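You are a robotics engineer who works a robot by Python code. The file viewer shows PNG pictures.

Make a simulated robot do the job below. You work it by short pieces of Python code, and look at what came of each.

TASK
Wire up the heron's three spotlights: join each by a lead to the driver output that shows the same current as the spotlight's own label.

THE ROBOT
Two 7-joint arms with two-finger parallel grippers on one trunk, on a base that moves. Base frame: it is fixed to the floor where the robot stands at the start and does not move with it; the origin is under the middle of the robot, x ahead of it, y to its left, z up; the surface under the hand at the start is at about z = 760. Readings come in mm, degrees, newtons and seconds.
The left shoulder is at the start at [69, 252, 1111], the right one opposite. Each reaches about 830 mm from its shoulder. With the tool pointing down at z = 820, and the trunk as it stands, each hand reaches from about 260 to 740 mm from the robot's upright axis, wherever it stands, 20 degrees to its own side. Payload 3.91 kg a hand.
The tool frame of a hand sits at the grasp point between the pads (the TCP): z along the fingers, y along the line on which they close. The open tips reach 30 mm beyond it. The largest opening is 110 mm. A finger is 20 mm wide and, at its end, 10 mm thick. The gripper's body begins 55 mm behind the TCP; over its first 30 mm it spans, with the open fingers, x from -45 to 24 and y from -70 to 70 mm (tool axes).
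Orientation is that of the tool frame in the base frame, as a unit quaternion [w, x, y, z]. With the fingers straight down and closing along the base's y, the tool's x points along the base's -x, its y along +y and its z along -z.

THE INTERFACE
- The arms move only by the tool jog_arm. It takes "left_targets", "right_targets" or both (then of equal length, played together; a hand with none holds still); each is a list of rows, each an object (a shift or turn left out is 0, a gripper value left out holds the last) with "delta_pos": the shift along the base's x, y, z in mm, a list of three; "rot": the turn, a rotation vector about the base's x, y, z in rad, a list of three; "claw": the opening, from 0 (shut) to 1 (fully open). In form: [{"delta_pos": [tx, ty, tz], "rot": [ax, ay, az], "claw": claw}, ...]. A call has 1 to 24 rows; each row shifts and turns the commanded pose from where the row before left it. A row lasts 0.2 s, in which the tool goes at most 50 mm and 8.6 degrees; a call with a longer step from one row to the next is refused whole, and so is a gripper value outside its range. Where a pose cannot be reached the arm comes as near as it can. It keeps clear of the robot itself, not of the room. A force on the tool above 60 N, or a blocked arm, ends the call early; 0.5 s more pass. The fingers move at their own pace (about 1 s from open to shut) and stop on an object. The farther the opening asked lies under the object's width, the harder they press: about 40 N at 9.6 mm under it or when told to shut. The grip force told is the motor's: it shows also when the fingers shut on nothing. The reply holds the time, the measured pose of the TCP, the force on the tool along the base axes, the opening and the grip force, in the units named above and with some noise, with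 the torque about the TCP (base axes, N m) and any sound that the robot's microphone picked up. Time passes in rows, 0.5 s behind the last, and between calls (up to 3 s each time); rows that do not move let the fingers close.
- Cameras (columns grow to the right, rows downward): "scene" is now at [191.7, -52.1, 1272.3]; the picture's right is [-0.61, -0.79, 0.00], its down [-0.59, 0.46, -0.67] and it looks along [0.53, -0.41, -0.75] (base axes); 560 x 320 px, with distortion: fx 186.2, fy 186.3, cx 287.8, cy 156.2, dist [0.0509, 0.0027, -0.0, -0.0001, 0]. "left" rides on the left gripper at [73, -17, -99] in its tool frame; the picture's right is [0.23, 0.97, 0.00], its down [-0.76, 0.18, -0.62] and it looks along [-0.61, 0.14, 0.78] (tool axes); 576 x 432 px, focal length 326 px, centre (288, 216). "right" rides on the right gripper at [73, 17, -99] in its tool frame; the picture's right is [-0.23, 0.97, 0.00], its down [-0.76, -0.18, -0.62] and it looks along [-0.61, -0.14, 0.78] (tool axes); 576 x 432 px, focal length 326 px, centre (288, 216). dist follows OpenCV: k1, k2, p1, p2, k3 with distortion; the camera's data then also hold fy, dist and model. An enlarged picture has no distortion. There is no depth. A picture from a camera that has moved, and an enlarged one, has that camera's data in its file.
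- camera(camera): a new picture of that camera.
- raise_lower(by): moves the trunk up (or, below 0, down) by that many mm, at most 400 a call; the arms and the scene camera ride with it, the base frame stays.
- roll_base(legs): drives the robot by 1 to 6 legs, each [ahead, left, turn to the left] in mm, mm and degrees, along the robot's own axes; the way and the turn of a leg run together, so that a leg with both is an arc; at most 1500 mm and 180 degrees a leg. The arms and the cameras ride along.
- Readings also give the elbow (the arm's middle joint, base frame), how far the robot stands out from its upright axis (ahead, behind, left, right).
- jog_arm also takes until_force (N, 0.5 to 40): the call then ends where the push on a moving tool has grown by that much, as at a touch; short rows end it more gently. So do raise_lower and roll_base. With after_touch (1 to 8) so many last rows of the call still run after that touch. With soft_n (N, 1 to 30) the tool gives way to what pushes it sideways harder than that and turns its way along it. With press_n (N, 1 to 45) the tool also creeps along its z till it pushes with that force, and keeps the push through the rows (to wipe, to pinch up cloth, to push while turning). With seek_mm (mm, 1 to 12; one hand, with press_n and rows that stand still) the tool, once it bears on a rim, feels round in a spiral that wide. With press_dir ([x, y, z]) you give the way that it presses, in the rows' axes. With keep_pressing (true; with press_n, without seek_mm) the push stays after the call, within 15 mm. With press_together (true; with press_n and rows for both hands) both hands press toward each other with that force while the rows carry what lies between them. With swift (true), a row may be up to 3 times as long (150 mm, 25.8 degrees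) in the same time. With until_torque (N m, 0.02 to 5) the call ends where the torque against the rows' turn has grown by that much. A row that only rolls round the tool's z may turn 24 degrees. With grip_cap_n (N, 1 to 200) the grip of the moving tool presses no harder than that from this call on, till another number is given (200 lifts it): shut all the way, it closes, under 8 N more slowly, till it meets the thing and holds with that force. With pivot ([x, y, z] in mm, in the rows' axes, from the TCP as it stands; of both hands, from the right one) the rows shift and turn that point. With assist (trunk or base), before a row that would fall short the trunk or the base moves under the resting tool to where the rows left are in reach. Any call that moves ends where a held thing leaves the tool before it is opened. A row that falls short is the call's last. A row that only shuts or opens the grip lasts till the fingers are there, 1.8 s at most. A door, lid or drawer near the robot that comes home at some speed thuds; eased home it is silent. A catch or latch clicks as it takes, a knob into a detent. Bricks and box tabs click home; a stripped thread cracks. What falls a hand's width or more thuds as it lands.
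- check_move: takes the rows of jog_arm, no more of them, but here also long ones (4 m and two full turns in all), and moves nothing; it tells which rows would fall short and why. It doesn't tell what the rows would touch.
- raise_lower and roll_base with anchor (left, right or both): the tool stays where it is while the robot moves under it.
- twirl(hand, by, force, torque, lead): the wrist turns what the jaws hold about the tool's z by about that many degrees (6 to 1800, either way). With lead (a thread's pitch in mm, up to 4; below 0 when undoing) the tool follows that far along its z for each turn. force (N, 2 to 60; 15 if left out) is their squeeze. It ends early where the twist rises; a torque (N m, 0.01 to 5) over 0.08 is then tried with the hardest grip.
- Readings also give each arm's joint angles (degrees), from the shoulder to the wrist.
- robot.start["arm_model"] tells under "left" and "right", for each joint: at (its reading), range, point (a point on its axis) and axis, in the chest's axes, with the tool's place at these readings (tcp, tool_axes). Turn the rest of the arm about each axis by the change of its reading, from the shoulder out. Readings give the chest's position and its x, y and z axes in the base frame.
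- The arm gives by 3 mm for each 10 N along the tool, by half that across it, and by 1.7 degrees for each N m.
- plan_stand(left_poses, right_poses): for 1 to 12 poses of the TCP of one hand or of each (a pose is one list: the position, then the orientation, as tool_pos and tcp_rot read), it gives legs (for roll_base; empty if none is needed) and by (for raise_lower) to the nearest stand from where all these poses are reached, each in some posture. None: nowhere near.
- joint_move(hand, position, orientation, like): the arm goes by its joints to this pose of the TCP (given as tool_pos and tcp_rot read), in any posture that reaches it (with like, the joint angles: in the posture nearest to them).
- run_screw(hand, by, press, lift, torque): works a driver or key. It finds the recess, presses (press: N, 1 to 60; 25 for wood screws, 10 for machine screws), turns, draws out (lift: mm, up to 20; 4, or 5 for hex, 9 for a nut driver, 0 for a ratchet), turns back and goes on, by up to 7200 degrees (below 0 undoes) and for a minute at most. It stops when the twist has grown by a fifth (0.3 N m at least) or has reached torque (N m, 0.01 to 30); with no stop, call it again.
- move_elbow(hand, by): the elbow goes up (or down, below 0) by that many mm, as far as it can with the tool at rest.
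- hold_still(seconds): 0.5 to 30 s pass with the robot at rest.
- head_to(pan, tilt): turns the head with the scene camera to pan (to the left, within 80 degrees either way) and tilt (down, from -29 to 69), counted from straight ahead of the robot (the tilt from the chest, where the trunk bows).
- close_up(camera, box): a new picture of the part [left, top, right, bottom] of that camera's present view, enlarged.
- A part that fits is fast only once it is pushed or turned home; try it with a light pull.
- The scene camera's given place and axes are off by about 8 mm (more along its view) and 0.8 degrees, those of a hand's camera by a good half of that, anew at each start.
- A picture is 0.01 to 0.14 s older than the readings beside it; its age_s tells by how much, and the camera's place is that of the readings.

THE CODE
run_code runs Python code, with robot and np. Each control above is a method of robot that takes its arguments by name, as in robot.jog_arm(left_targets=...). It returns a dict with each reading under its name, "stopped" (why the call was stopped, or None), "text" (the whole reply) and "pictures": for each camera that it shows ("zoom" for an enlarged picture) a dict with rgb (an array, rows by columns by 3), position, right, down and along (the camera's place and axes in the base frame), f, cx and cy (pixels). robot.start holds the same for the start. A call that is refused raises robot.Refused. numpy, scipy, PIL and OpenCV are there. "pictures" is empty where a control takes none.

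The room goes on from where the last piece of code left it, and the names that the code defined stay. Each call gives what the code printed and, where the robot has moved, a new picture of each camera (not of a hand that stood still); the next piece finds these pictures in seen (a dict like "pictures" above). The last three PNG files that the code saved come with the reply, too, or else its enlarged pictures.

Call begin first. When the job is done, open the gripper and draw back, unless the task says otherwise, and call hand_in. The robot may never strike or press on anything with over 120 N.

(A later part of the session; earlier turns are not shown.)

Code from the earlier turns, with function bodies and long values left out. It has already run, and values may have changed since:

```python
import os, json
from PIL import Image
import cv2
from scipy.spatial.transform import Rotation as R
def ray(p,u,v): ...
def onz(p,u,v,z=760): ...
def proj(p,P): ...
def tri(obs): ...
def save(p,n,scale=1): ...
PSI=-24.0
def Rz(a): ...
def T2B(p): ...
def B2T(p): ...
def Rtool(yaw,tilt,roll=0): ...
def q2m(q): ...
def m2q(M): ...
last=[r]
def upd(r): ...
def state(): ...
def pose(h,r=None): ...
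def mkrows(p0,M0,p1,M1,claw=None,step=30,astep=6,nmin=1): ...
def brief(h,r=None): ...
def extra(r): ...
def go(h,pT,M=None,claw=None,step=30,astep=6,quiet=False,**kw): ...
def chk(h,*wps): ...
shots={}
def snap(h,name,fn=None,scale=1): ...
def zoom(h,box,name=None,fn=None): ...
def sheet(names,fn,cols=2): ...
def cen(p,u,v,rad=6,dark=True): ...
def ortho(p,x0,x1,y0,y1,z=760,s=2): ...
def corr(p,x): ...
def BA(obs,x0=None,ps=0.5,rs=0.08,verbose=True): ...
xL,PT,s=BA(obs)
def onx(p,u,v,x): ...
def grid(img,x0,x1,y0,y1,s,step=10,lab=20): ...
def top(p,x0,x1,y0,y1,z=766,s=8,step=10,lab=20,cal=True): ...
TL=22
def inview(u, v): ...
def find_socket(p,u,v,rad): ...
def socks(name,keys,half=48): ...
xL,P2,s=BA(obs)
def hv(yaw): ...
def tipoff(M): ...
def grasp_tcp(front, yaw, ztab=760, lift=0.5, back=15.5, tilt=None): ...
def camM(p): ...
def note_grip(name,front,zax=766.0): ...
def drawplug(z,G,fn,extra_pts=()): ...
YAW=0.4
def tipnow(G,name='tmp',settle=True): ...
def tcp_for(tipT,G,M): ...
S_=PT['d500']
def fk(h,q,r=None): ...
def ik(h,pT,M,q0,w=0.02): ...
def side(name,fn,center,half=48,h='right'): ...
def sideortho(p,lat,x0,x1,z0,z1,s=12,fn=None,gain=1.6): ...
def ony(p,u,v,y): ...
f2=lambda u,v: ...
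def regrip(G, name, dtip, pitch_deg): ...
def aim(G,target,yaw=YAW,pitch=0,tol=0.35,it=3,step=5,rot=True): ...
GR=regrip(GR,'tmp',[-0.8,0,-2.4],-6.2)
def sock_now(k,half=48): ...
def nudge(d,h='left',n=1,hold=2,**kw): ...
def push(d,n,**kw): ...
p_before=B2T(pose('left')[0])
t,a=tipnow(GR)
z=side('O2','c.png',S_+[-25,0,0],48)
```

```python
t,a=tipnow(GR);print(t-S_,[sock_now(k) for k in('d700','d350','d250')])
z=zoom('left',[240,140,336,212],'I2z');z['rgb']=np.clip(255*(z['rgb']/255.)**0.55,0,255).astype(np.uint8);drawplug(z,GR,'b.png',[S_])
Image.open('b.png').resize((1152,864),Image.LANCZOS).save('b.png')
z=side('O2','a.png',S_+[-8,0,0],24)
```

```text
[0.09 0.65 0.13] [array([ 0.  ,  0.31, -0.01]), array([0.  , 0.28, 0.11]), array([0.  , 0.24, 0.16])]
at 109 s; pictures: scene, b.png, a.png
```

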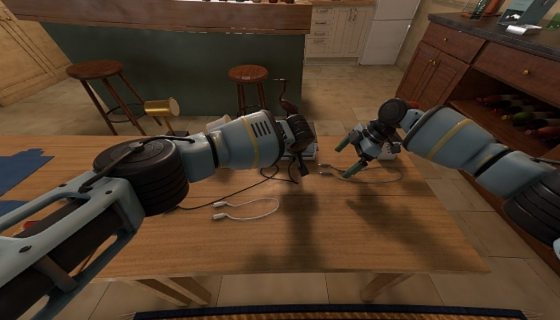

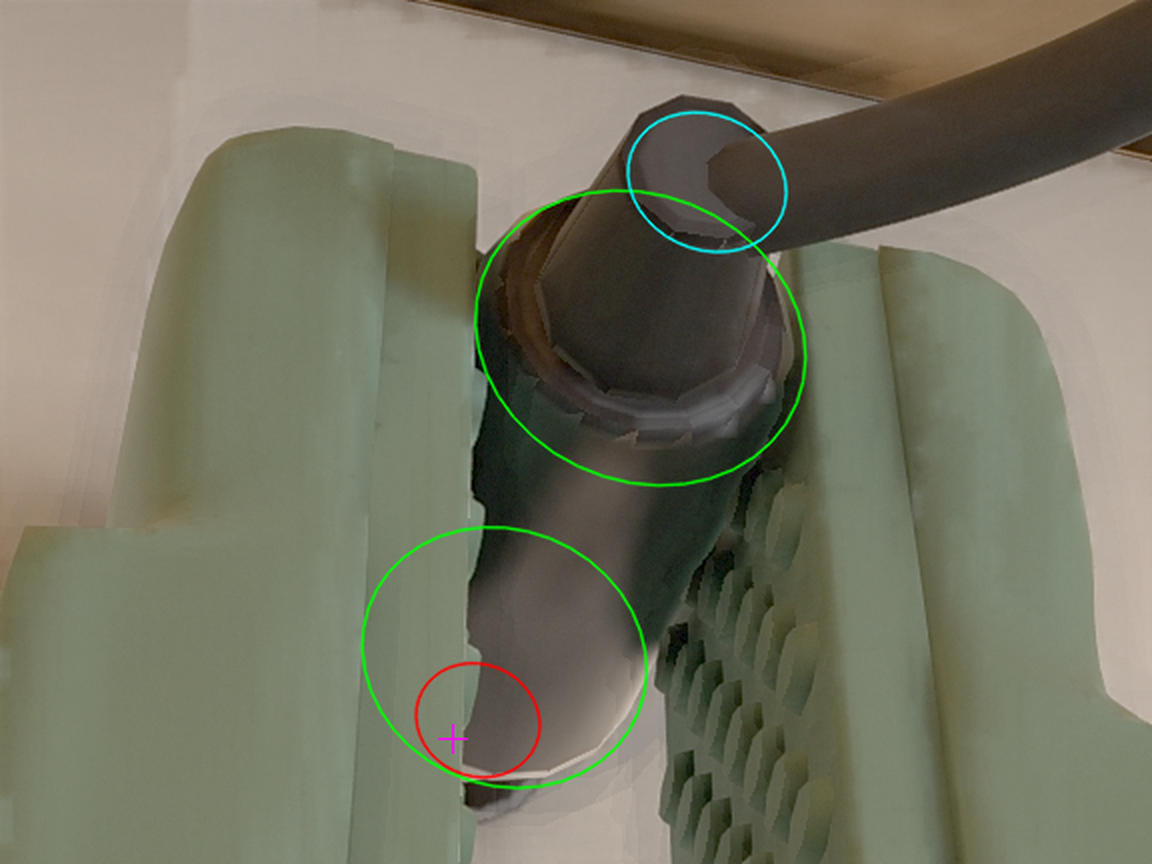

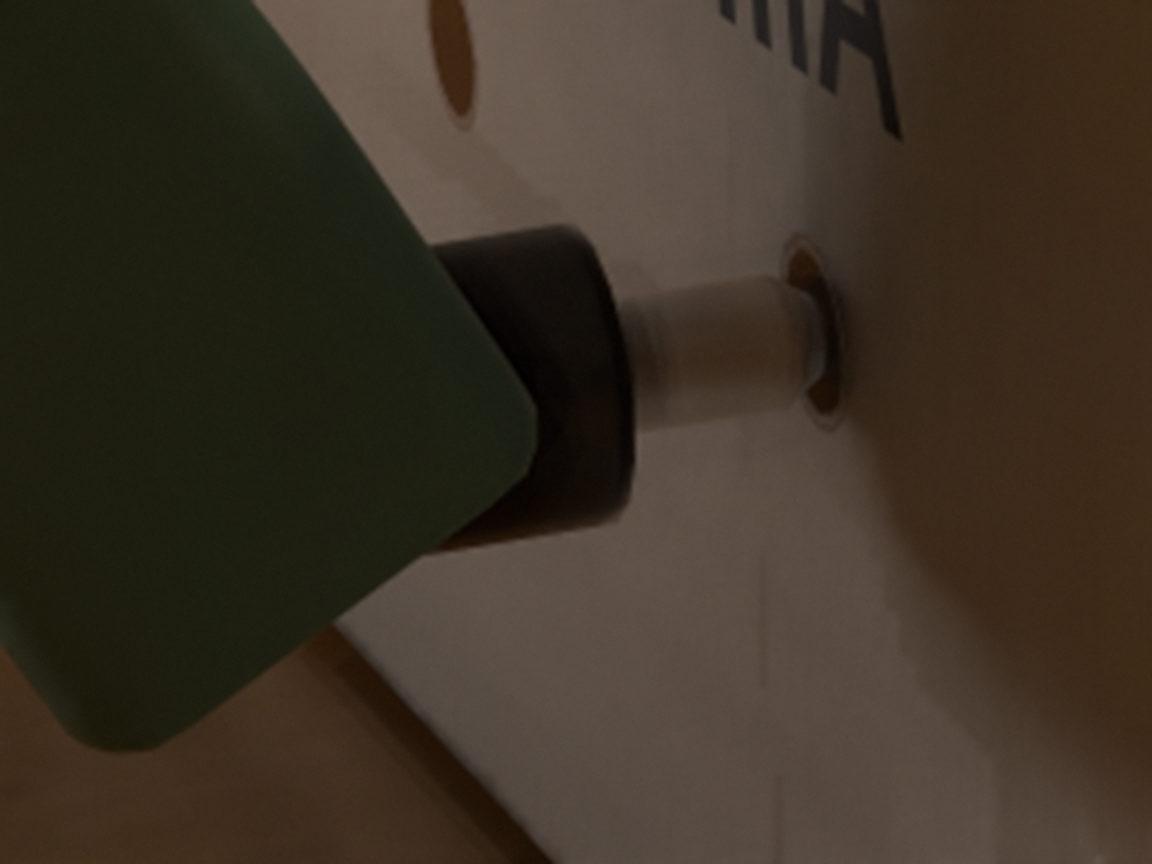

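```python
def creep(stepmm,n,fmax):
    for i in range(n):
        r=nudge(hv(YAW)*stepmm,hold=3);F=B2T(r['left_force'])
        s=[l for l in r['text'].split('\n') if 'sound' in l.lower() or 'click' in l.lower() or 'heard' in l.lower()]
        print(B2T(r['left_tool_pos']),F,B2T(r['left_moment']),r['stopped'],s)
        if r['stopped'] or -F[0]>fmax: break
creep(0.6,8,9)
print(last[0]['text'])
z=side('O2','c.png',S_+[-25,0,0],48)
sideortho(z,S_[1],640,715,780,825,fn='c.png')
```

```text
[ 666.09 -164.5   824.3 ] [-0.96  0.45  0.2 ] [-0.01  0.02  0.02] None []
[ 666.54 -164.52  824.4 ] [-1.52 -0.02 -0.7 ] [-0.03  0.02  0.01] None []
[ 666.63 -164.48  824.4 ] [-1.99 -0.45 -0.6 ] [-0.01  0.02  0.01] None []
[ 668.6  -164.47  823.1 ] [-2.11 -0.17 -0.7 ] [-0.01  0.09  0.02] None []
[ 668.92 -164.44  823.1 ] [-2.71  0.43  0.  ] [0.02 0.06 0.02] None []
[ 668.57 -164.16  823.6 ] [-4.39  1.    0.4 ] [0.04 0.09 0.03] None []
[ 668.93 -164.22  823.5 ] [-4.63  1.55  1.3 ] [0.03 0.09 0.03] None []
[ 668.93 -164.22  823.5 ] [-4.96  1.3   0.8 ] [0.01 0.07 0.11] None []
time: 116.0
left_tool_pos: [544.3, -422.1, 823.5]
left_tcp_rot: [0.234, 0.198, 0.95, -0.051]
left_force: [-4.0, 3.2, 0.8]
left_mean force: [-4.07, 3.38, 1.4]
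left_moment: [0.04, 0.06, 0.11]
left_finger_gap: 10.1
left_grip_force: 40.1
left_joint angles: [107.3, -2.2, -93.1, 53.7, 56.8, -67.5, 65.3]
left_elbow: [389.5, -90.3, 1042.8]
right_tool_pos: [443.7, -563.1, 844.5]
right_tcp_rot: [0.216, -0.525, 0.812, 0.14]
right_force: [0.3, -0.5, -0.5]
right_mean force: [0.2, -0.21, 0.14]
right_moment: [-0.01, 0.02, 0.0]
right_finger_gap: 110.1
right_grip_force: 0.0
right_joint angles: [100.7, 32.0, -73.4, 60.7, 100.7, -75.8, -67.8]
right_elbow: [94.9, -630.9, 1027.9]
left joints allow a turn about the tool's z of: [240.0, -130.0]
trunk travel left (down, up): [-376.0, 138.0]
robot x, y, heading: [-53.5, -116.4, -24.9]
stands out: [710.0, 300.0, 309.0, 478.0]
chest position: [-6.3, -136.8, 1121.3]
chest axes: [[0.7945, -0.3684, -0.4827], [0.4206, 0.9072, -0.0001], [0.438, -0.2029, 0.8758]]
head pan, tilt: [0.0, 45.0]
at 117 s; pictures: scene, c.png
```

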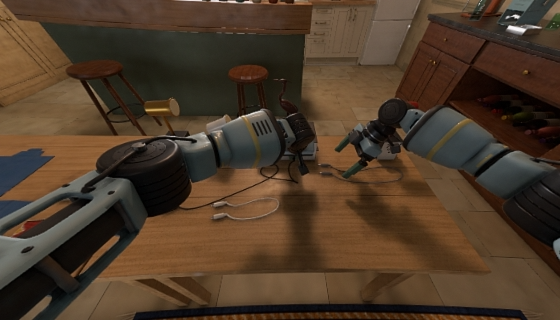

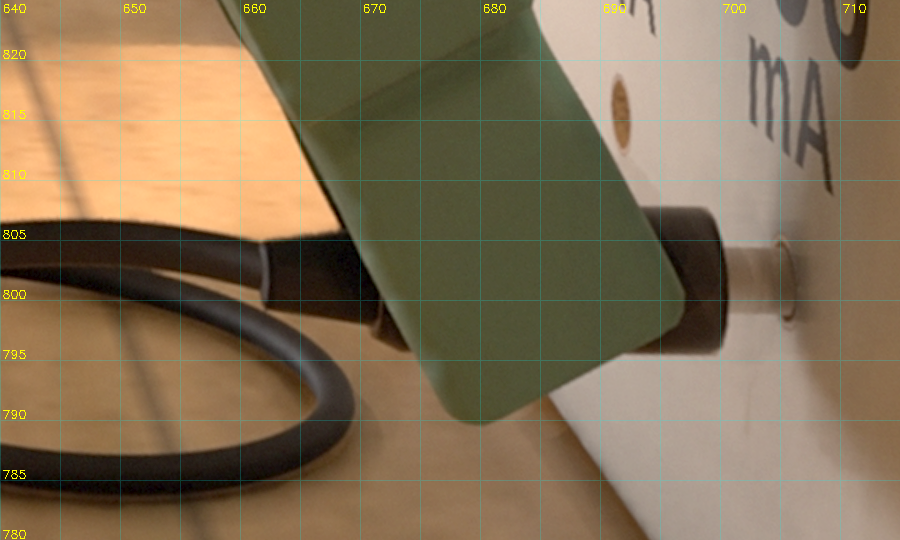

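```python
def creep(stepmm,n,fmax,comp=0.1):
    F=np.zeros(3)
    for i in range(n):
        r=nudge(hv(YAW)*stepmm+np.clip(comp*np.array([0,F[1],F[2]]),-0.4,0.4),hold=3);F=B2T(r.get('left_mean force',r['left_force']))
        keys=('time','left_','right_','trunk travel','robot x','stands out','chest','head pan','left joints','right joints')
        s=[l for l in r['text'].split('\n') if not l.startswith(keys)]
        print(B2T(r['left_tool_pos']),F,B2T(r['left_moment']),r['stopped'] or '',s or '')
        if r['stopped'] or -F[0]>fmax: break
creep(0.8,14,18)
z=side('O2','c.png',S_+[-25,0,0],48)
sideortho(z,S_[1],640,715,780,825,fn='c.png')
```

```text
[ 670.13 -164.23  823.  ] [-6.09  3.17  1.46] [0.12 0.11 0.14]  
[ 670.09 -164.14  823.  ] [-5.21  2.23  1.37] [0.03 0.08 0.08]  
[ 670.46 -163.98  823.1 ] [-7.16  1.21 -0.24] [-0.    0.2   0.05]  
[ 670.46 -163.98  823.1 ] [-7.42  0.26 -0.59] [-0.01  0.19  0.01]  
[ 671.08 -165.12  822.7 ] [-8.3   0.52 -0.18] [0.   0.21 0.02]  
[ 671.3  -165.13  822.7 ] [-9.36  0.87 -0.15] [0.01 0.21 0.03]  
[ 671.98 -163.95  823.7 ] [-10.74   1.49  -0.28] [0.02 0.25 0.07]  
[ 672.34 -164.02  823.8 ] [-12.09   1.64   0.8 ] [0.03 0.31 0.05]  
[ 674.03 -164.14  823.6 ] [-10.65   1.47   0.01] [0.02 0.2  0.01]  
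[ 675.14 -163.42  824.3 ] [-8.1  -0.04 -0.5 ] [-0.01  0.19 -0.03]  
[ 676.77 -165.11  823.6 ] [-7.71  0.53 -0.74] [0.06 0.14 0.06]  ['heard: snap']
[ 677.58 -163.    822.7 ] [-5.99 -0.52 -0.79] [-0.05  0.12 -0.1 ]  
[ 677.97 -163.15  822.7 ] [-6.18 -0.42 -0.8 ] [0.01 0.16 0.01]  
[ 677.97 -163.15  822.7 ] [-7.62  0.19  1.21] [-0.02  0.14  0.04]
at 130 s; pictures: scene, left, c.png
```

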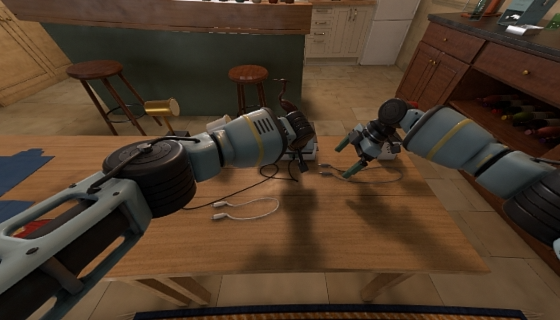

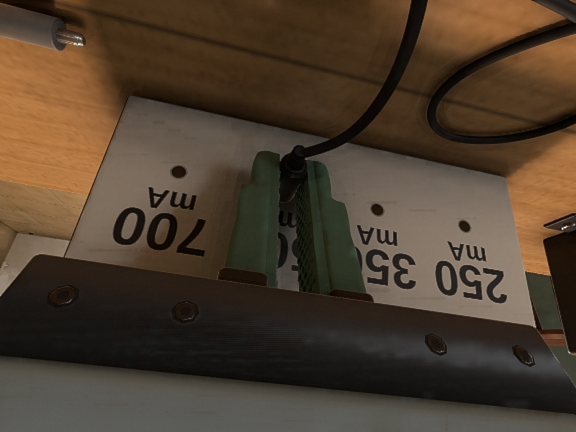

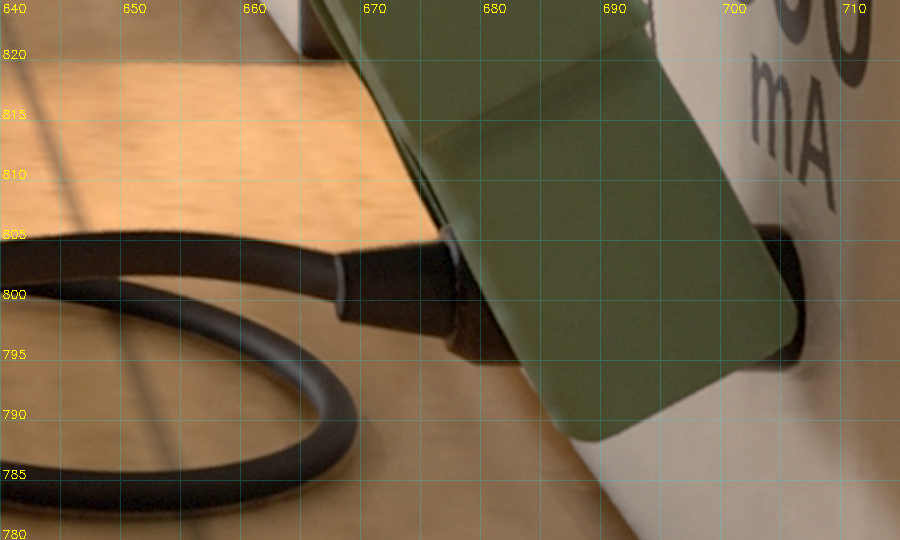

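```python
def pulltest(fp=2.5,n=14):
    for i in range(n):
        r=nudge(-hv(YAW)*0.7,hold=2);F=B2T(r.get('left_mean force',r['left_force']));print(B2T(r['left_tool_pos']),F,[l for l in r['text'].split('\n') if 'heard' in l] or '')
        if F[0]>fp: break
pulltest()
z=side('O2','c.png',S_+[-25,0,0],48)
sideortho(z,S_[1],640,715,780,825,fn='a.png')
```

```text
[ 679.08 -164.41  823.7 ] [-8.93  0.83  0.99] 
[ 679.08 -164.41  823.7 ] [-7.58 -0.13 -0.91] 
[ 679.04 -164.32  823.6 ] [-5.21 -0.58 -0.48] 
[ 679.04 -164.32  823.6 ] [-2.57 -1.31 -1.03] 
[ 678.91 -164.27  823.5 ] [-0.59 -1.94 -1.33] 
[ 678.91 -164.27  823.5 ] [-0.24 -2.39 -0.68] 
[ 678.87 -164.17  823.4 ] [ 2.17 -2.88 -1.16] 
[ 678.78 -164.21  823.4 ] [ 2.2  -2.86  1.04] 
[ 678.78 -164.21  823.3 ] [ 4.2  -3.39 -0.97]
at 137 s; pictures: scene, c.png, a.png
```

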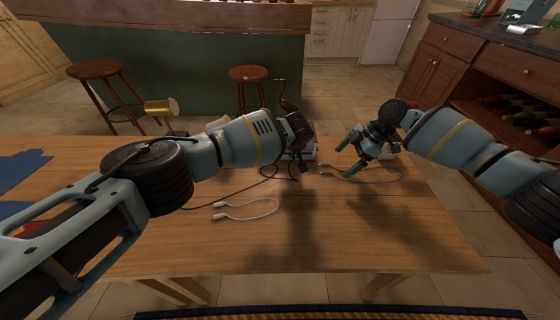

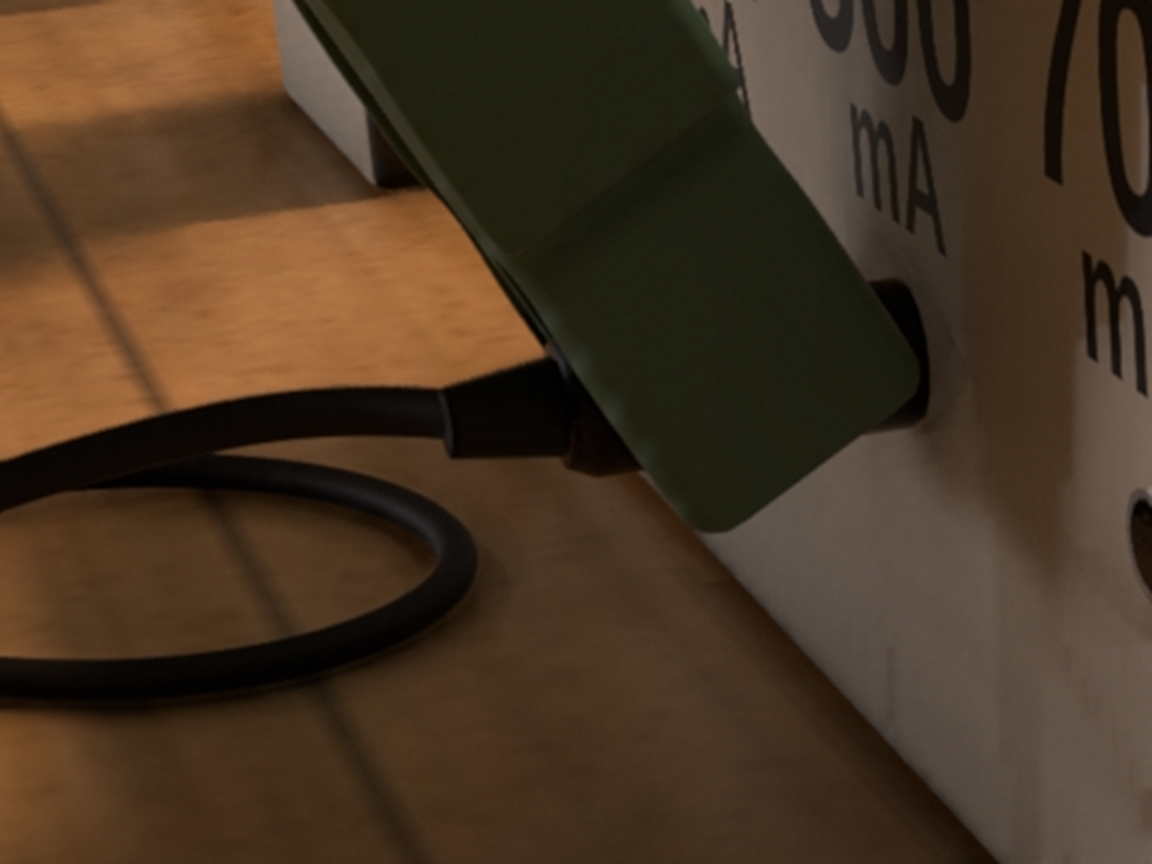

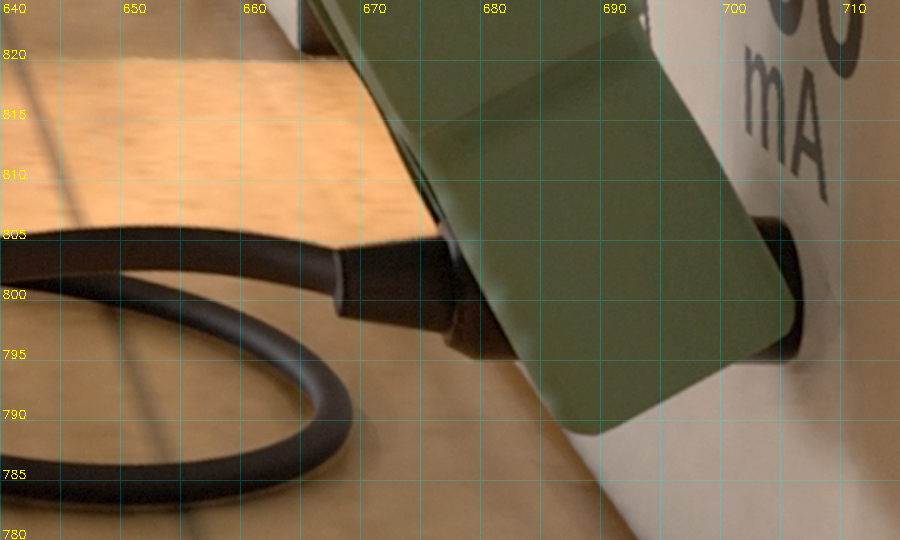

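```python
def release():
    for i in range(8):
        F=B2T(last[0].get('left_mean force',last[0]['left_force']))
        if -3.5<F[0]<-0.5 and np.linalg.norm(F[1:])<2: break
        nudge(np.clip(0.3*np.array([F[0]+2,F[1],F[2]]),-1.5,1.5),hold=3)
    print('F',F)
    r=upd(robot.jog_arm(left_targets=[{'claw':0.26},{}]));brief('left');extra(r)
    p=B2T(pose('left')[0])
    go('left',p+[-14,0,35],step=10,quiet=True)
    go('left',p+[-50,0,70],step=20)
release()
z=side('O2','c.png',S_+[-25,0,0],48)
sideortho(z,S_[1],640,715,780,825,fn='a.png')
snap('left','tmp');zoom('left',[200,30,400,180],None,'b.png')
```

```text
F [-2.2  -0.66 -0.54]
left T [ 677.97 -162.16  823.3 ] yaw 0.4 tilt 27.9 roll -0.2 F(T) [-0.03  0.31  0.2 ] gap 28.3 grip 0.0 q [107.0, -3.4, -92.2, 50.0, 57.0, -66.5, 62.6] elb [ 392.88   67.32 1041.3 ] stopped None
  >> left joints allow a turn about the tool's z of: [240.0, -130.0]
left T [ 626.79 -161.53  893.2 ] yaw 0.4 tilt 27.9 roll -0.2 F(T) [-0.28  0.64  0.4 ] gap 28.3 grip 0.0 q [112.8, 4.6, -90.4, 73.0, 57.9, -78.2, 73.3] elb [ 404.29  115.96 1076.7 ] stopped None
  >> left joints allow a turn about the tool's z of: [250.0, -140.0]
at 145 s; pictures: scene, left, c.png, a.png, b.png
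```

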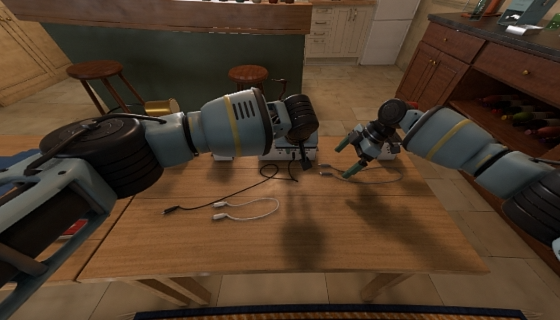

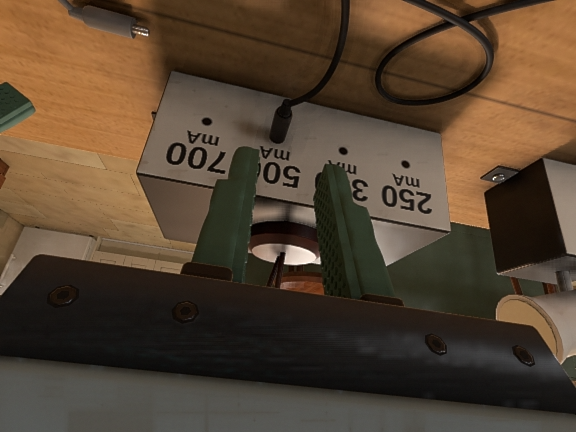

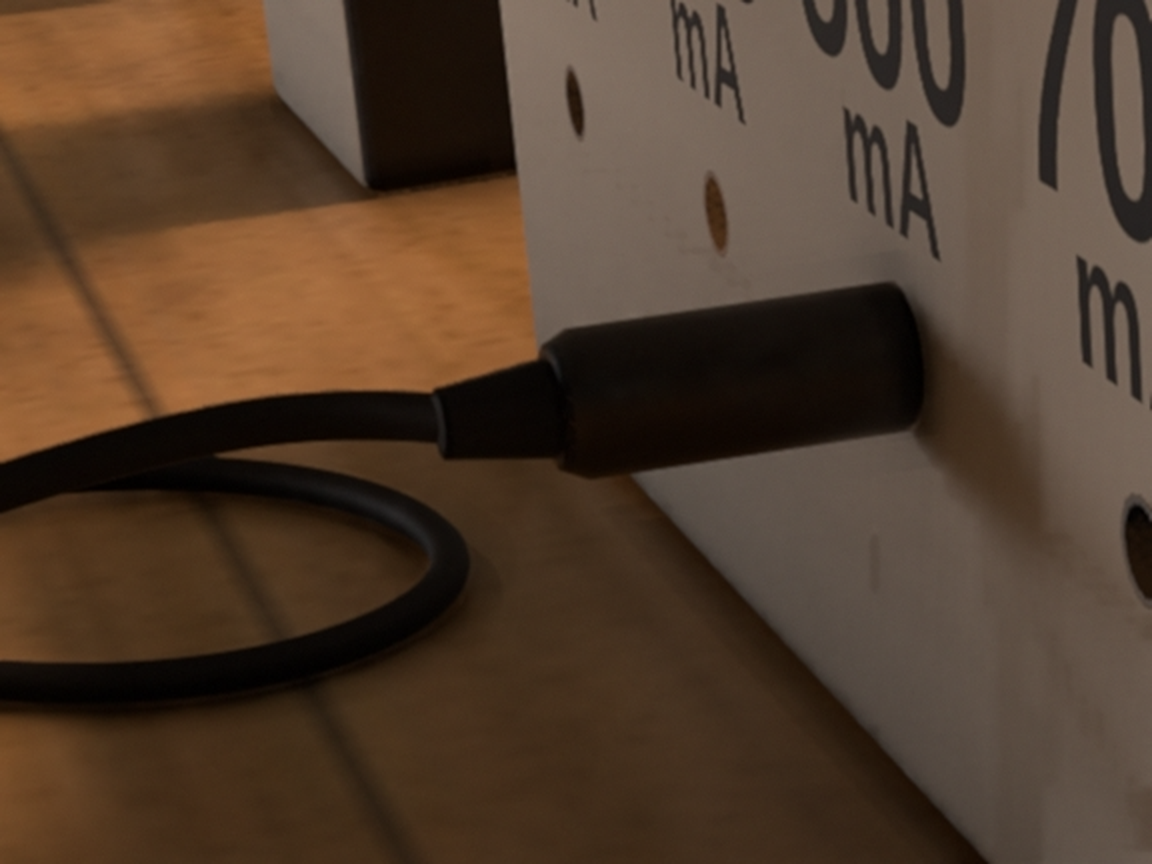

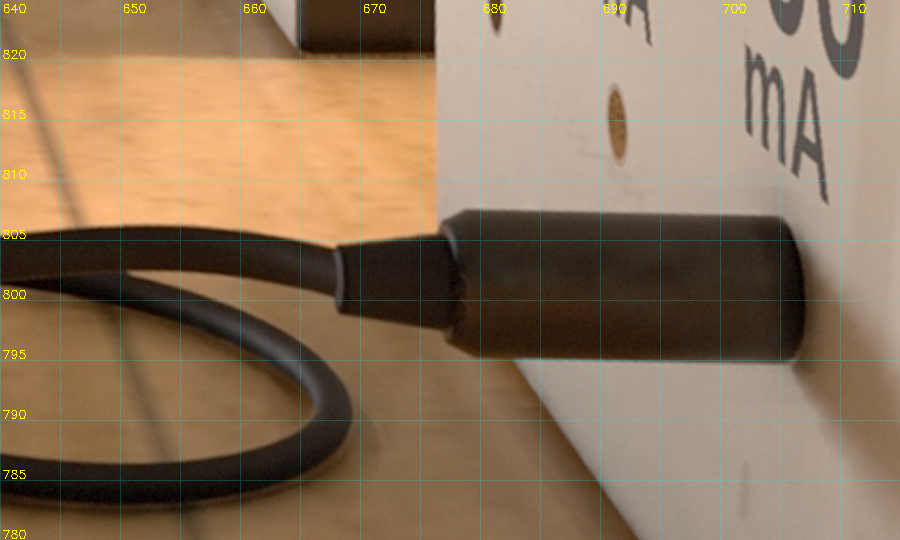

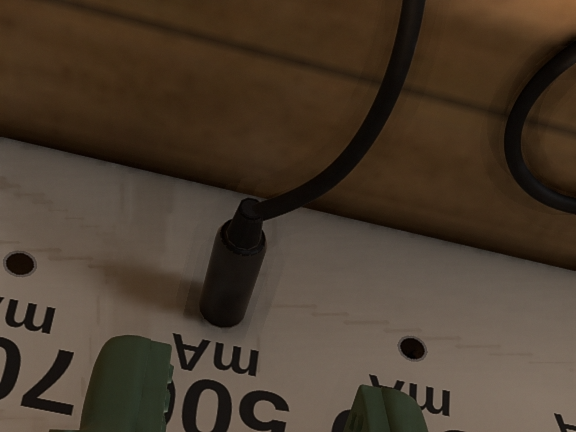

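```python
go('right',[560,-360,930],Rtool(80,25),quiet=True)
go('right',[500,-380,980],Rtool(70,20))
go('left',[560,0,920],Rtool(30,15),claw=0.27,quiet=True)
g,M=grasp_tcp([487.8,217.6],116,back=17)
go('left',g+[0,0,60],M)
snap('left','G1');zoom('left',[190,20,390,170],'G1z')
Image.fromarray(top(shots['G1z'],455,535,170,260)).save('b.png')
zoom('scene',[130,120,340,240],None,'c.png')
```

```text
right T [ 498.45 -377.28  980.  ] yaw 69.8 tilt 20.0 roll -0.1 F(T) [ 0.16  0.62 -0.4 ] gap 110.1 grip 0.1 q [111.9, 57.5, -72.3, 109.1, 96.9, -83.3, -19.4] elb [ 263.09 -648.45 1093.1 ] stopped None
  >> right joints allow a turn about the tool's z of: [190.0, -150.0]
left T [501.37 192.69 850.  ] yaw 115.8 tilt 22.2 roll 0.1 F(T) [0.19 0.3  0.9 ] gap 30.2 grip 0.1 q [106.6, 47.5, -87.3, 96.6, 75.8, -106.2, 165.6] elb [ 317.6   345.33 1062.3 ] stopped None
  >> left joints allow a turn about the tool's z of: [340.0, -10.0]
at 153 s; pictures: scene, right, left, b.png, c.png
```

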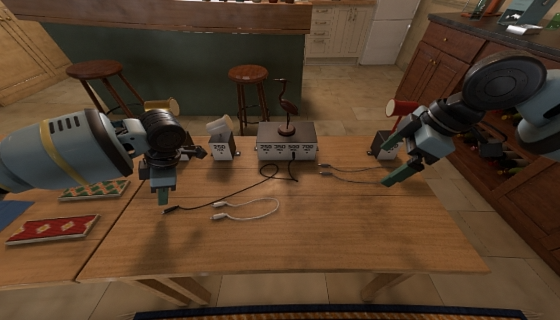

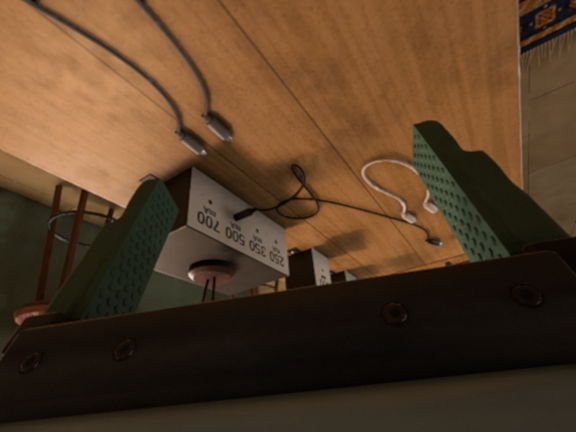

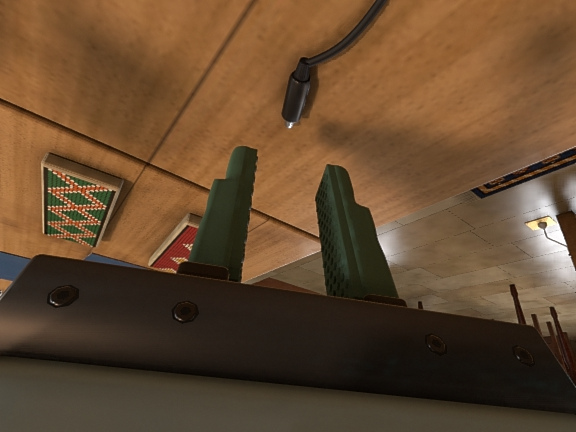

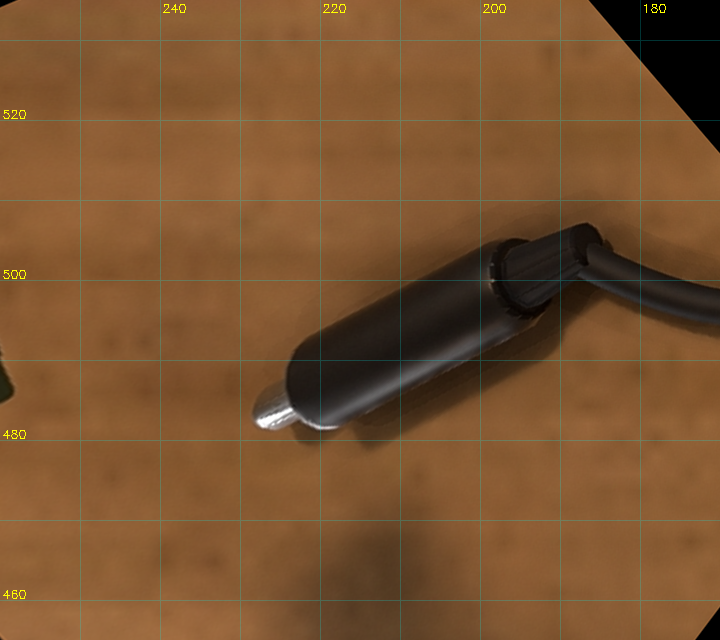

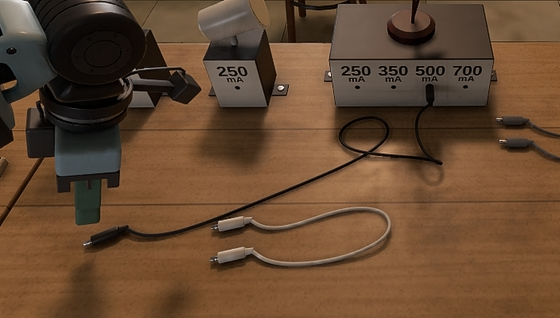

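```python
def down_to(front,yaw,back=17,tilt=None):
    g,M=grasp_tcp(front,yaw,back=back,tilt=tilt)
    go('left',g+[0,0,20],M,step=15,quiet=True);state()
    go('left',g+[0,0,5],M,step=8,quiet=True);state()
    e=g-B2T(pose('left')[0]);print('err',e)
    d=T2B([e[0],e[1],0])
    r=upd(robot.jog_arm(left_targets=[{'delta_pos':[d[0]/3,d[1]/3,-0.8]}]*3+[{'delta_pos':[0,0,-0.8]}]*9,until_force=2.0))
    snap('left','G2');brief('left');print(r['stopped'],'err',g-B2T(pose('left')[0]))
    z=zoom('left',[230,120,350,210],'G2z');return z
z=down_to([487.4,218.8],117.3);save(z,'a.png')
```

```text
err [-1.34  0.01 -3.34]
left T [499.43 193.35 792.1 ] yaw 117.4 tilt 21.9 roll -0.1 F(T) [-0.38 -0.39  0.2 ] gap 30.2 grip 0.0 q [101.5, 46.0, -89.9, 93.3, 72.0, -99.8, 166.9] elb [ 317.35  339.75 1037.6 ] stopped None
stopped in row 9 (left hand): the force on the tool changed by as much as was asked; the commanded pose now lies on the row's line, as far along as the tool got err [ 0.92  0.35 -0.04]
at 159 s; pictures: scene, left, a.png
```

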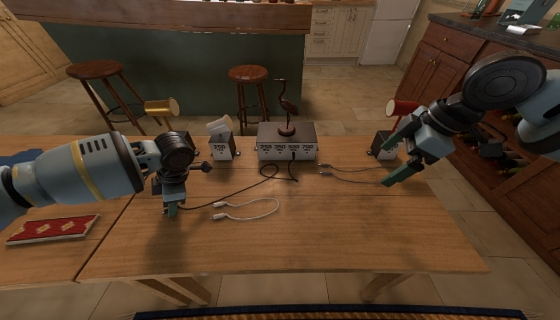

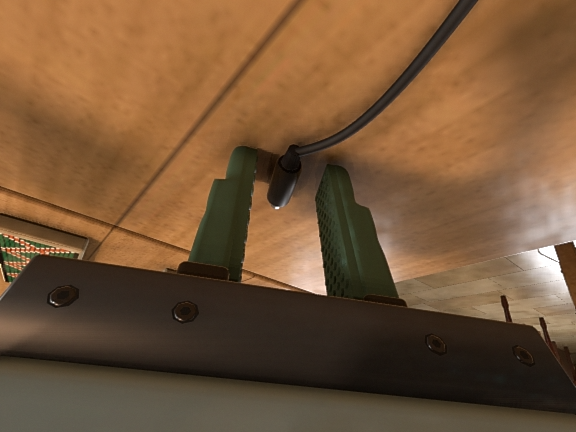

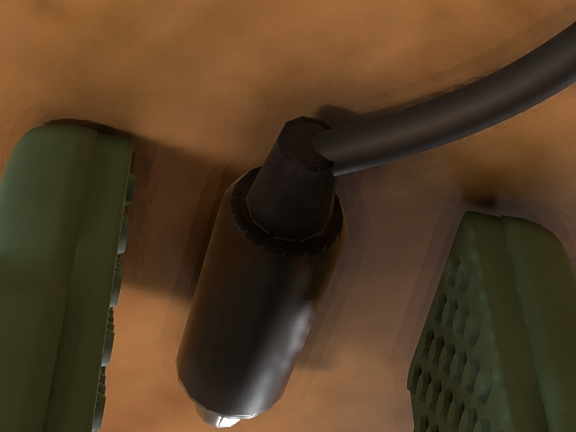

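```python
def grab():
    upd(robot.jog_arm(left_targets=[{'claw':0.14}]))
    r=upd(robot.jog_arm(left_targets=[{'claw':0.0},{}]));brief('left')
    snap('left','G3');return zoom('left',[230,125,350,215],'G3z')
grab()
GR=note_grip('G3',[487.4,218.8]);GR['tip_cam']=GR['tip_cam']+np.array([-0.5,0.9,0])
drawplug(shots['G3z'],GR,'a.png')
p=B2T(pose('left')[0])
go('left',p+[0,0,35],step=12,quiet=True)
go('left',[570,190,835],Rtool(50,TL),step=15,astep=5,quiet=True)
go('left',[610,215,830],Rtool(10,TL),step=12,astep=5)
zoom('scene',[130,120,340,240],None,'c.png')
snap('left','tmp');drawplug(zoom('left',[230,125,350,215]),GR,'b.png')
```

```text
left T [499.68 191.82 792.7 ] yaw 117.4 tilt 21.9 roll -0.1 F(T) [ 0.19  0.3  -0.1 ] gap 10.5 grip 40.2 q [101.5, 45.9, -89.9, 93.3, 72.0, -99.8, 167.0] elb [ 315.06  337.75 1034.5 ] stopped None
{'tip_tool': array([-25.74,  -0.  ,  39.15]), 'ax_tool': array([-0.93,  0.  ,  0.37]), 'tip_cam': array([ -6.59,  -4.94, 172.3 ]), 'ax_cam': array([-0.21,  0.47,  0.86])}
left T [612.22 212.7  831.3 ] yaw 10.4 tilt 22.1 roll -0.3 F(T) [-0.29  0.42 -0.5 ] gap 10.5 grip 39.8 q [109.3, 54.0, -94.1, 92.1, 65.4, -64.7, 56.2] elb [ 292.36  369.56 1076.5 ] stopped None
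  >> left joints allow a turn about the tool's z of: [230.0, -120.0]
at 168 s; pictures: scene, left, a.png, c.png, b.png
```

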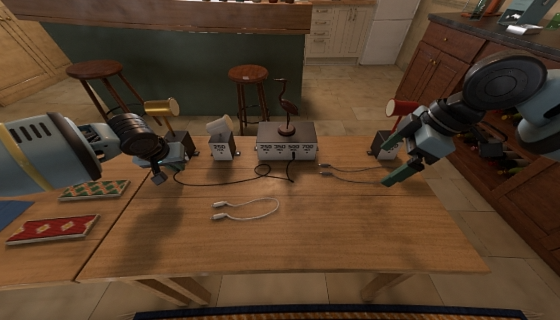

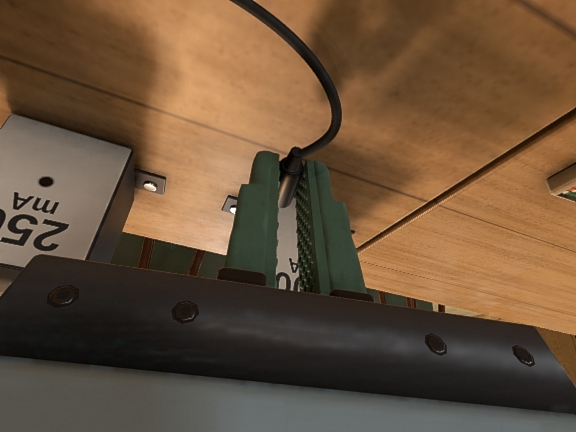

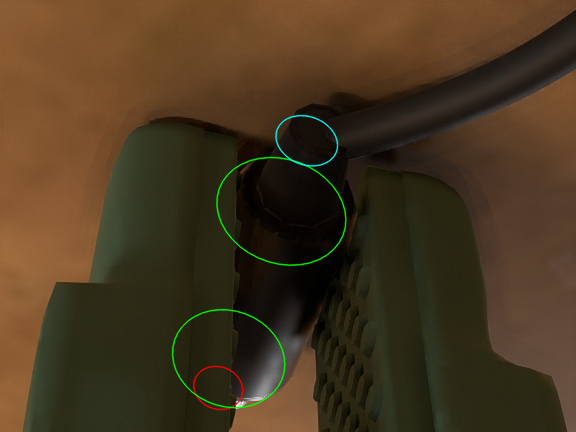

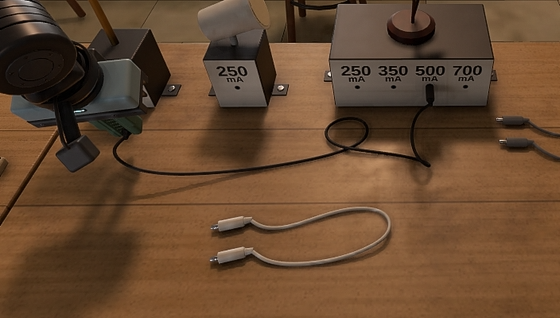

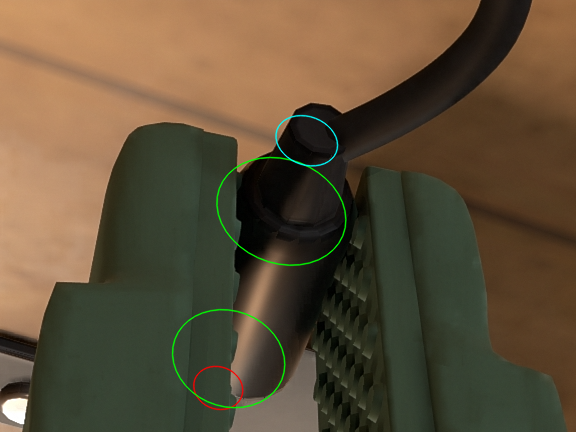

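```python
Ls=[p for n,p in shots.items() if p.get('hand')=='left' and p['f']<330]
Rct=R.from_matrix([camM(corr(p,xL)).T@p['M'] for p in Ls]).mean().as_matrix()   # tool axes in camera frame
tct=np.array([camM(corr(p,xL)).T@(p['tcp']-corr(p,xL)['position']) for p in Ls]);print(tct.mean(0),tct.std(0));tct=tct.mean(0)
print('first plug in tool frame',Rct.T@(np.array([-5.12,-4.78,170.06])-tct))
print('second plug in tool frame',Rct.T@(GR['tip_cam']-tct))
r=upd(robot.roll_base(legs=[[0,250,0]],anchor='left'));brief('left');brief('right');extra(r);print(B2T(r['robot x, y, heading'][:2]+[0]),r['robot x, y, heading'])
chk('right',([560,0,920],Rtool(80,25)),([605,90,845],Rtool(85,30)))
chk('left',([675,261,825],Rtool(0,25)))
```

```text
[ -0.44   0.37 126.97] [0.94 0.71 0.96]
first plug in tool frame [-23.24   0.69  36.95]
second plug in tool frame [-25.6   -0.77  38.24]
left T [611.34 211.22 832.6 ] yaw 10.4 tilt 21.7 roll -0.2 F(T) [-0.26  0.1   0.1 ] gap 10.5 grip 40.1 q [110.0, 22.1, -95.1, 86.2, 60.7, -76.5, 80.6] elb [ 392.59  462.35 1061.1 ] stopped None
right T [ 503.83 -130.23  981.  ] yaw 70.1 tilt 20.2 roll 0.1 F(T) [-0.55 -0.24  0.5 ] gap 110.1 grip 0.1 q [111.5, 57.5, -72.5, 108.8, 96.8, -83.1, -19.8] elb [ 267.02 -399.86 1095.6 ] stopped None
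[  1.81 118.37   0.  ] [49.8, 107.4, -25.1]
every row is in reach
every row is in reach
at 173 s; pictures: scene, right
```

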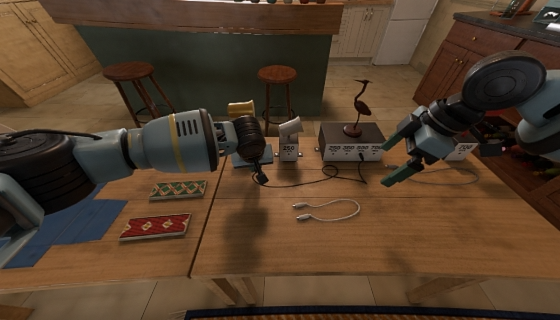

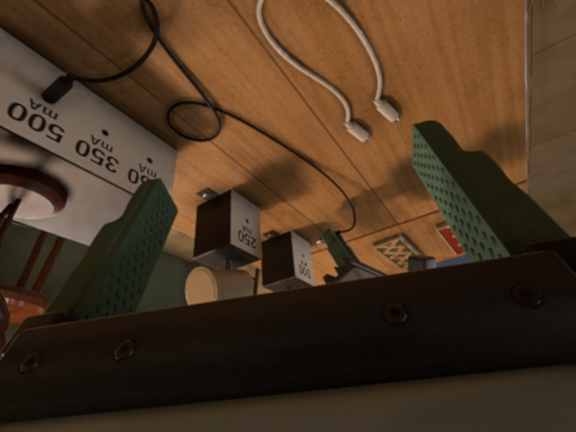

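```python
def fixlat(G,y=0.5):
    t=Rct.T@(G['tip_cam']-tct);t[1]=y;a=Rct.T@G['ax_cam'];a[1]=0;a/=np.linalg.norm(a)
    return dict(tip_cam=Rct@t+tct,ax_cam=Rct@a,tip_tool=t,ax_tool=a)
GR=fixlat(GR)
S_=PT['s500'];Mi=Rtool(YAW,23)
go('left',tcp_for(S_+[-20,0,0],GR,Mi),Mi,step=8,astep=3)
go('right',[560,0,930],Rtool(80,25),quiet=True)
go('right',[595,80,850],Rtool(83,30),step=20)
t,a=tipnow(GR);print(t-S_,a);brief('left')
drawplug(zoom('left',[230,135,350,225]),GR,'b.png',[S_])
z=side('O2','c.png',S_+[-30,0,0],54)
sideortho(z,S_[1],625,712,780,825,fn='a.png');zoom('scene',[230,120,400,220],None,'c.png')
```

```text
left T [641.63 259.73 824.4 ] yaw 0.8 tilt 22.9 roll -0.4 F(T) [ 0.36 -0.06 -0.3 ] gap 10.5 grip 40.1 q [109.0, 28.4, -94.6, 83.5, 61.6, -68.3, 63.6] elb [ 378.17  497.2  1059.  ] stopped None
  >> left joints allow a turn about the tool's z of: [240.0, -170.0]
right T [596.09  79.53 851.6 ] yaw 82.8 tilt 30.1 roll -0.4 F(T) [-0.24  0.55  0.  ] gap 110.1 grip 0.0 q [100.8, 22.5, -77.8, 77.4, 88.7, -65.4, -34.3] elb [ 369.44 -239.22 1017.6 ] stopped None
  >> right joints allow a turn about the tool's z of: [200.0, -130.0]
[-18.83  -0.79  -1.05] [1.   0.   0.02]
left T [641.31 259.48 824.3 ] yaw 0.3 tilt 23.0 roll -0.2 F(T) [ 0.34 -0.51  1.  ] gap 10.5 grip 40.1 q [109.0, 28.4, -94.6, 83.6, 61.7, -68.1, 63.1] elb [ 375.66  498.16 1059.3 ] stopped None
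at 179 s; pictures: scene, right, left, b.png, a.png, c.png
```

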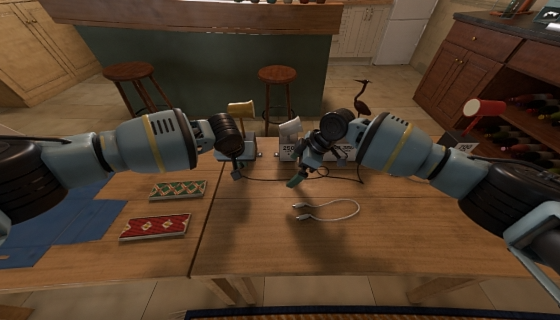

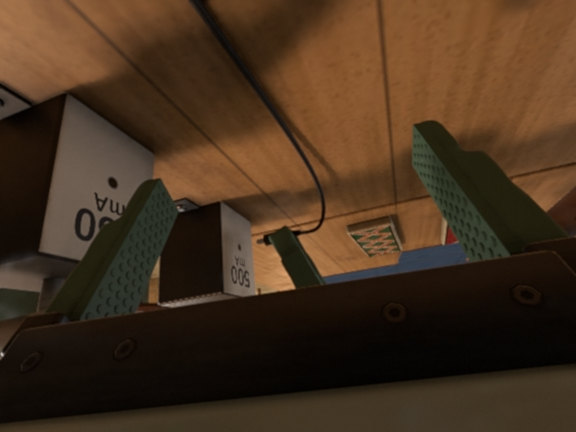

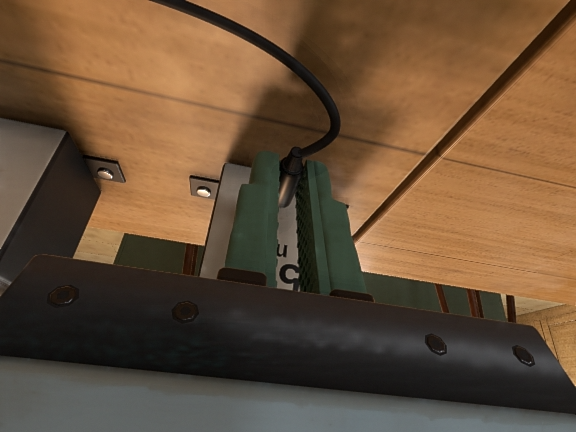

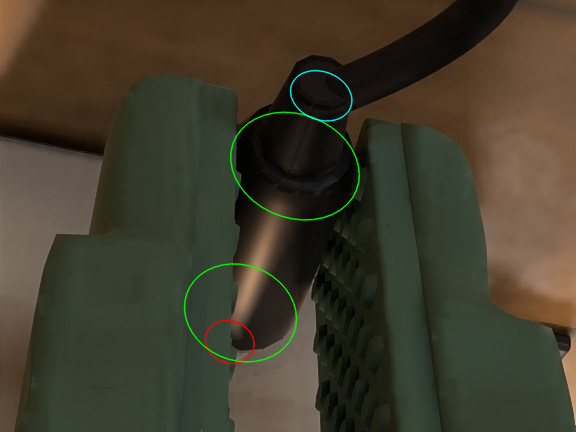

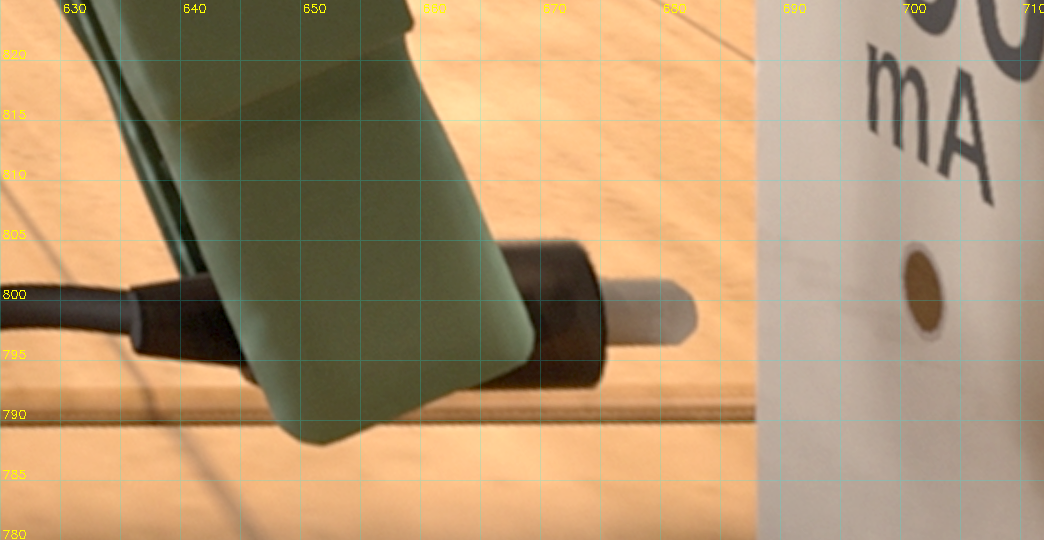

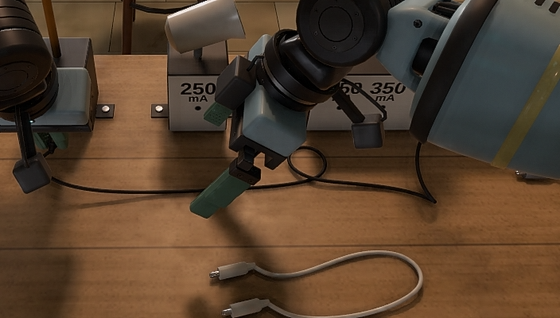

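```python
def faceview(G,S,fn,half=14,s=24):
    t,a=tipnow(G);pc=corr(shots['tmp'],xL);u,v=proj(pc,T2B(S))
    z=zoom('left',[u-48,v-36,u+48,v+36],'fv');p=corr(z,xL)
    ys=np.arange(S[1]+half,S[1]-half,-1/s);zs=np.arange(S[2]+half,S[2]-half,-1/s)
    ZZ,YY=np.meshgrid(zs,ys,indexing='ij')
    P=np.stack([np.full_like(YY,S[0]),YY,ZZ],-1)@Rz(PSI).T-p['position']
    a_,b,c=P@p['right'],P@p['down'],P@p['along']
    img=cv2.remap(p['rgb'],(p['f']*a_/c+p['cx']-.5).astype('f'),(p['f']*b/c+p['cy']-.5).astype('f'),cv2.INTER_CUBIC)
    img=np.clip(255*(img/255.)**0.6*1.2,0,255).astype(np.uint8)
    cx_,cy_=(S[1]+half-t[1])*s,(S[2]+half-t[2])*s
    for k in range(0,360,12): cv2.ellipse(img,(int(cx_),int(cy_)),(int(4.05*s),)*2,0,k,k+5,(255,0,0),1,cv2.LINE_AA)
    for k in range(-8,9):
        cv2.line(img,(int(cx_+k*s),int(cy_-3)),(int(cx_+k*s),int(cy_+3)),(255,255,0),1);cv2.line(img,(int(cx_-3),int(cy_+k*s)),(int(cx_+3),int(cy_+k*s)),(255,255,0),1)
    Image.fromarray(img).save(fn);print('tip-socket',t-S,'ax',a);return t
GR=regrip(GR,'tmp',[0,0,-0.5],0.7)
nudge([11.5,0.6,1.6],n=4,hold=3)
faceview(GR,S_,'b.png');brief('left')
z=side('O2','c.png',S_+[-25,0,0],48)
sideortho(z,S_[1],640,712,780,825,fn='a.png');os.remove('c.png')
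```

```text
tip-socket [-8.63 -0.24  0.68] ax [1.   0.   0.01]
left T [652.03 261.95 826.  ] yaw 0.3 tilt 23.0 roll -0.2 F(T) [ 0.11 -0.5  -1.5 ] gap 10.5 grip 40.3 q [109.0, 27.4, -94.1, 80.6, 62.5, -67.7, 61.0] elb [ 382.64  491.09 1058.4 ] stopped None
at 182 s; pictures: scene, left, b.png, a.png
```

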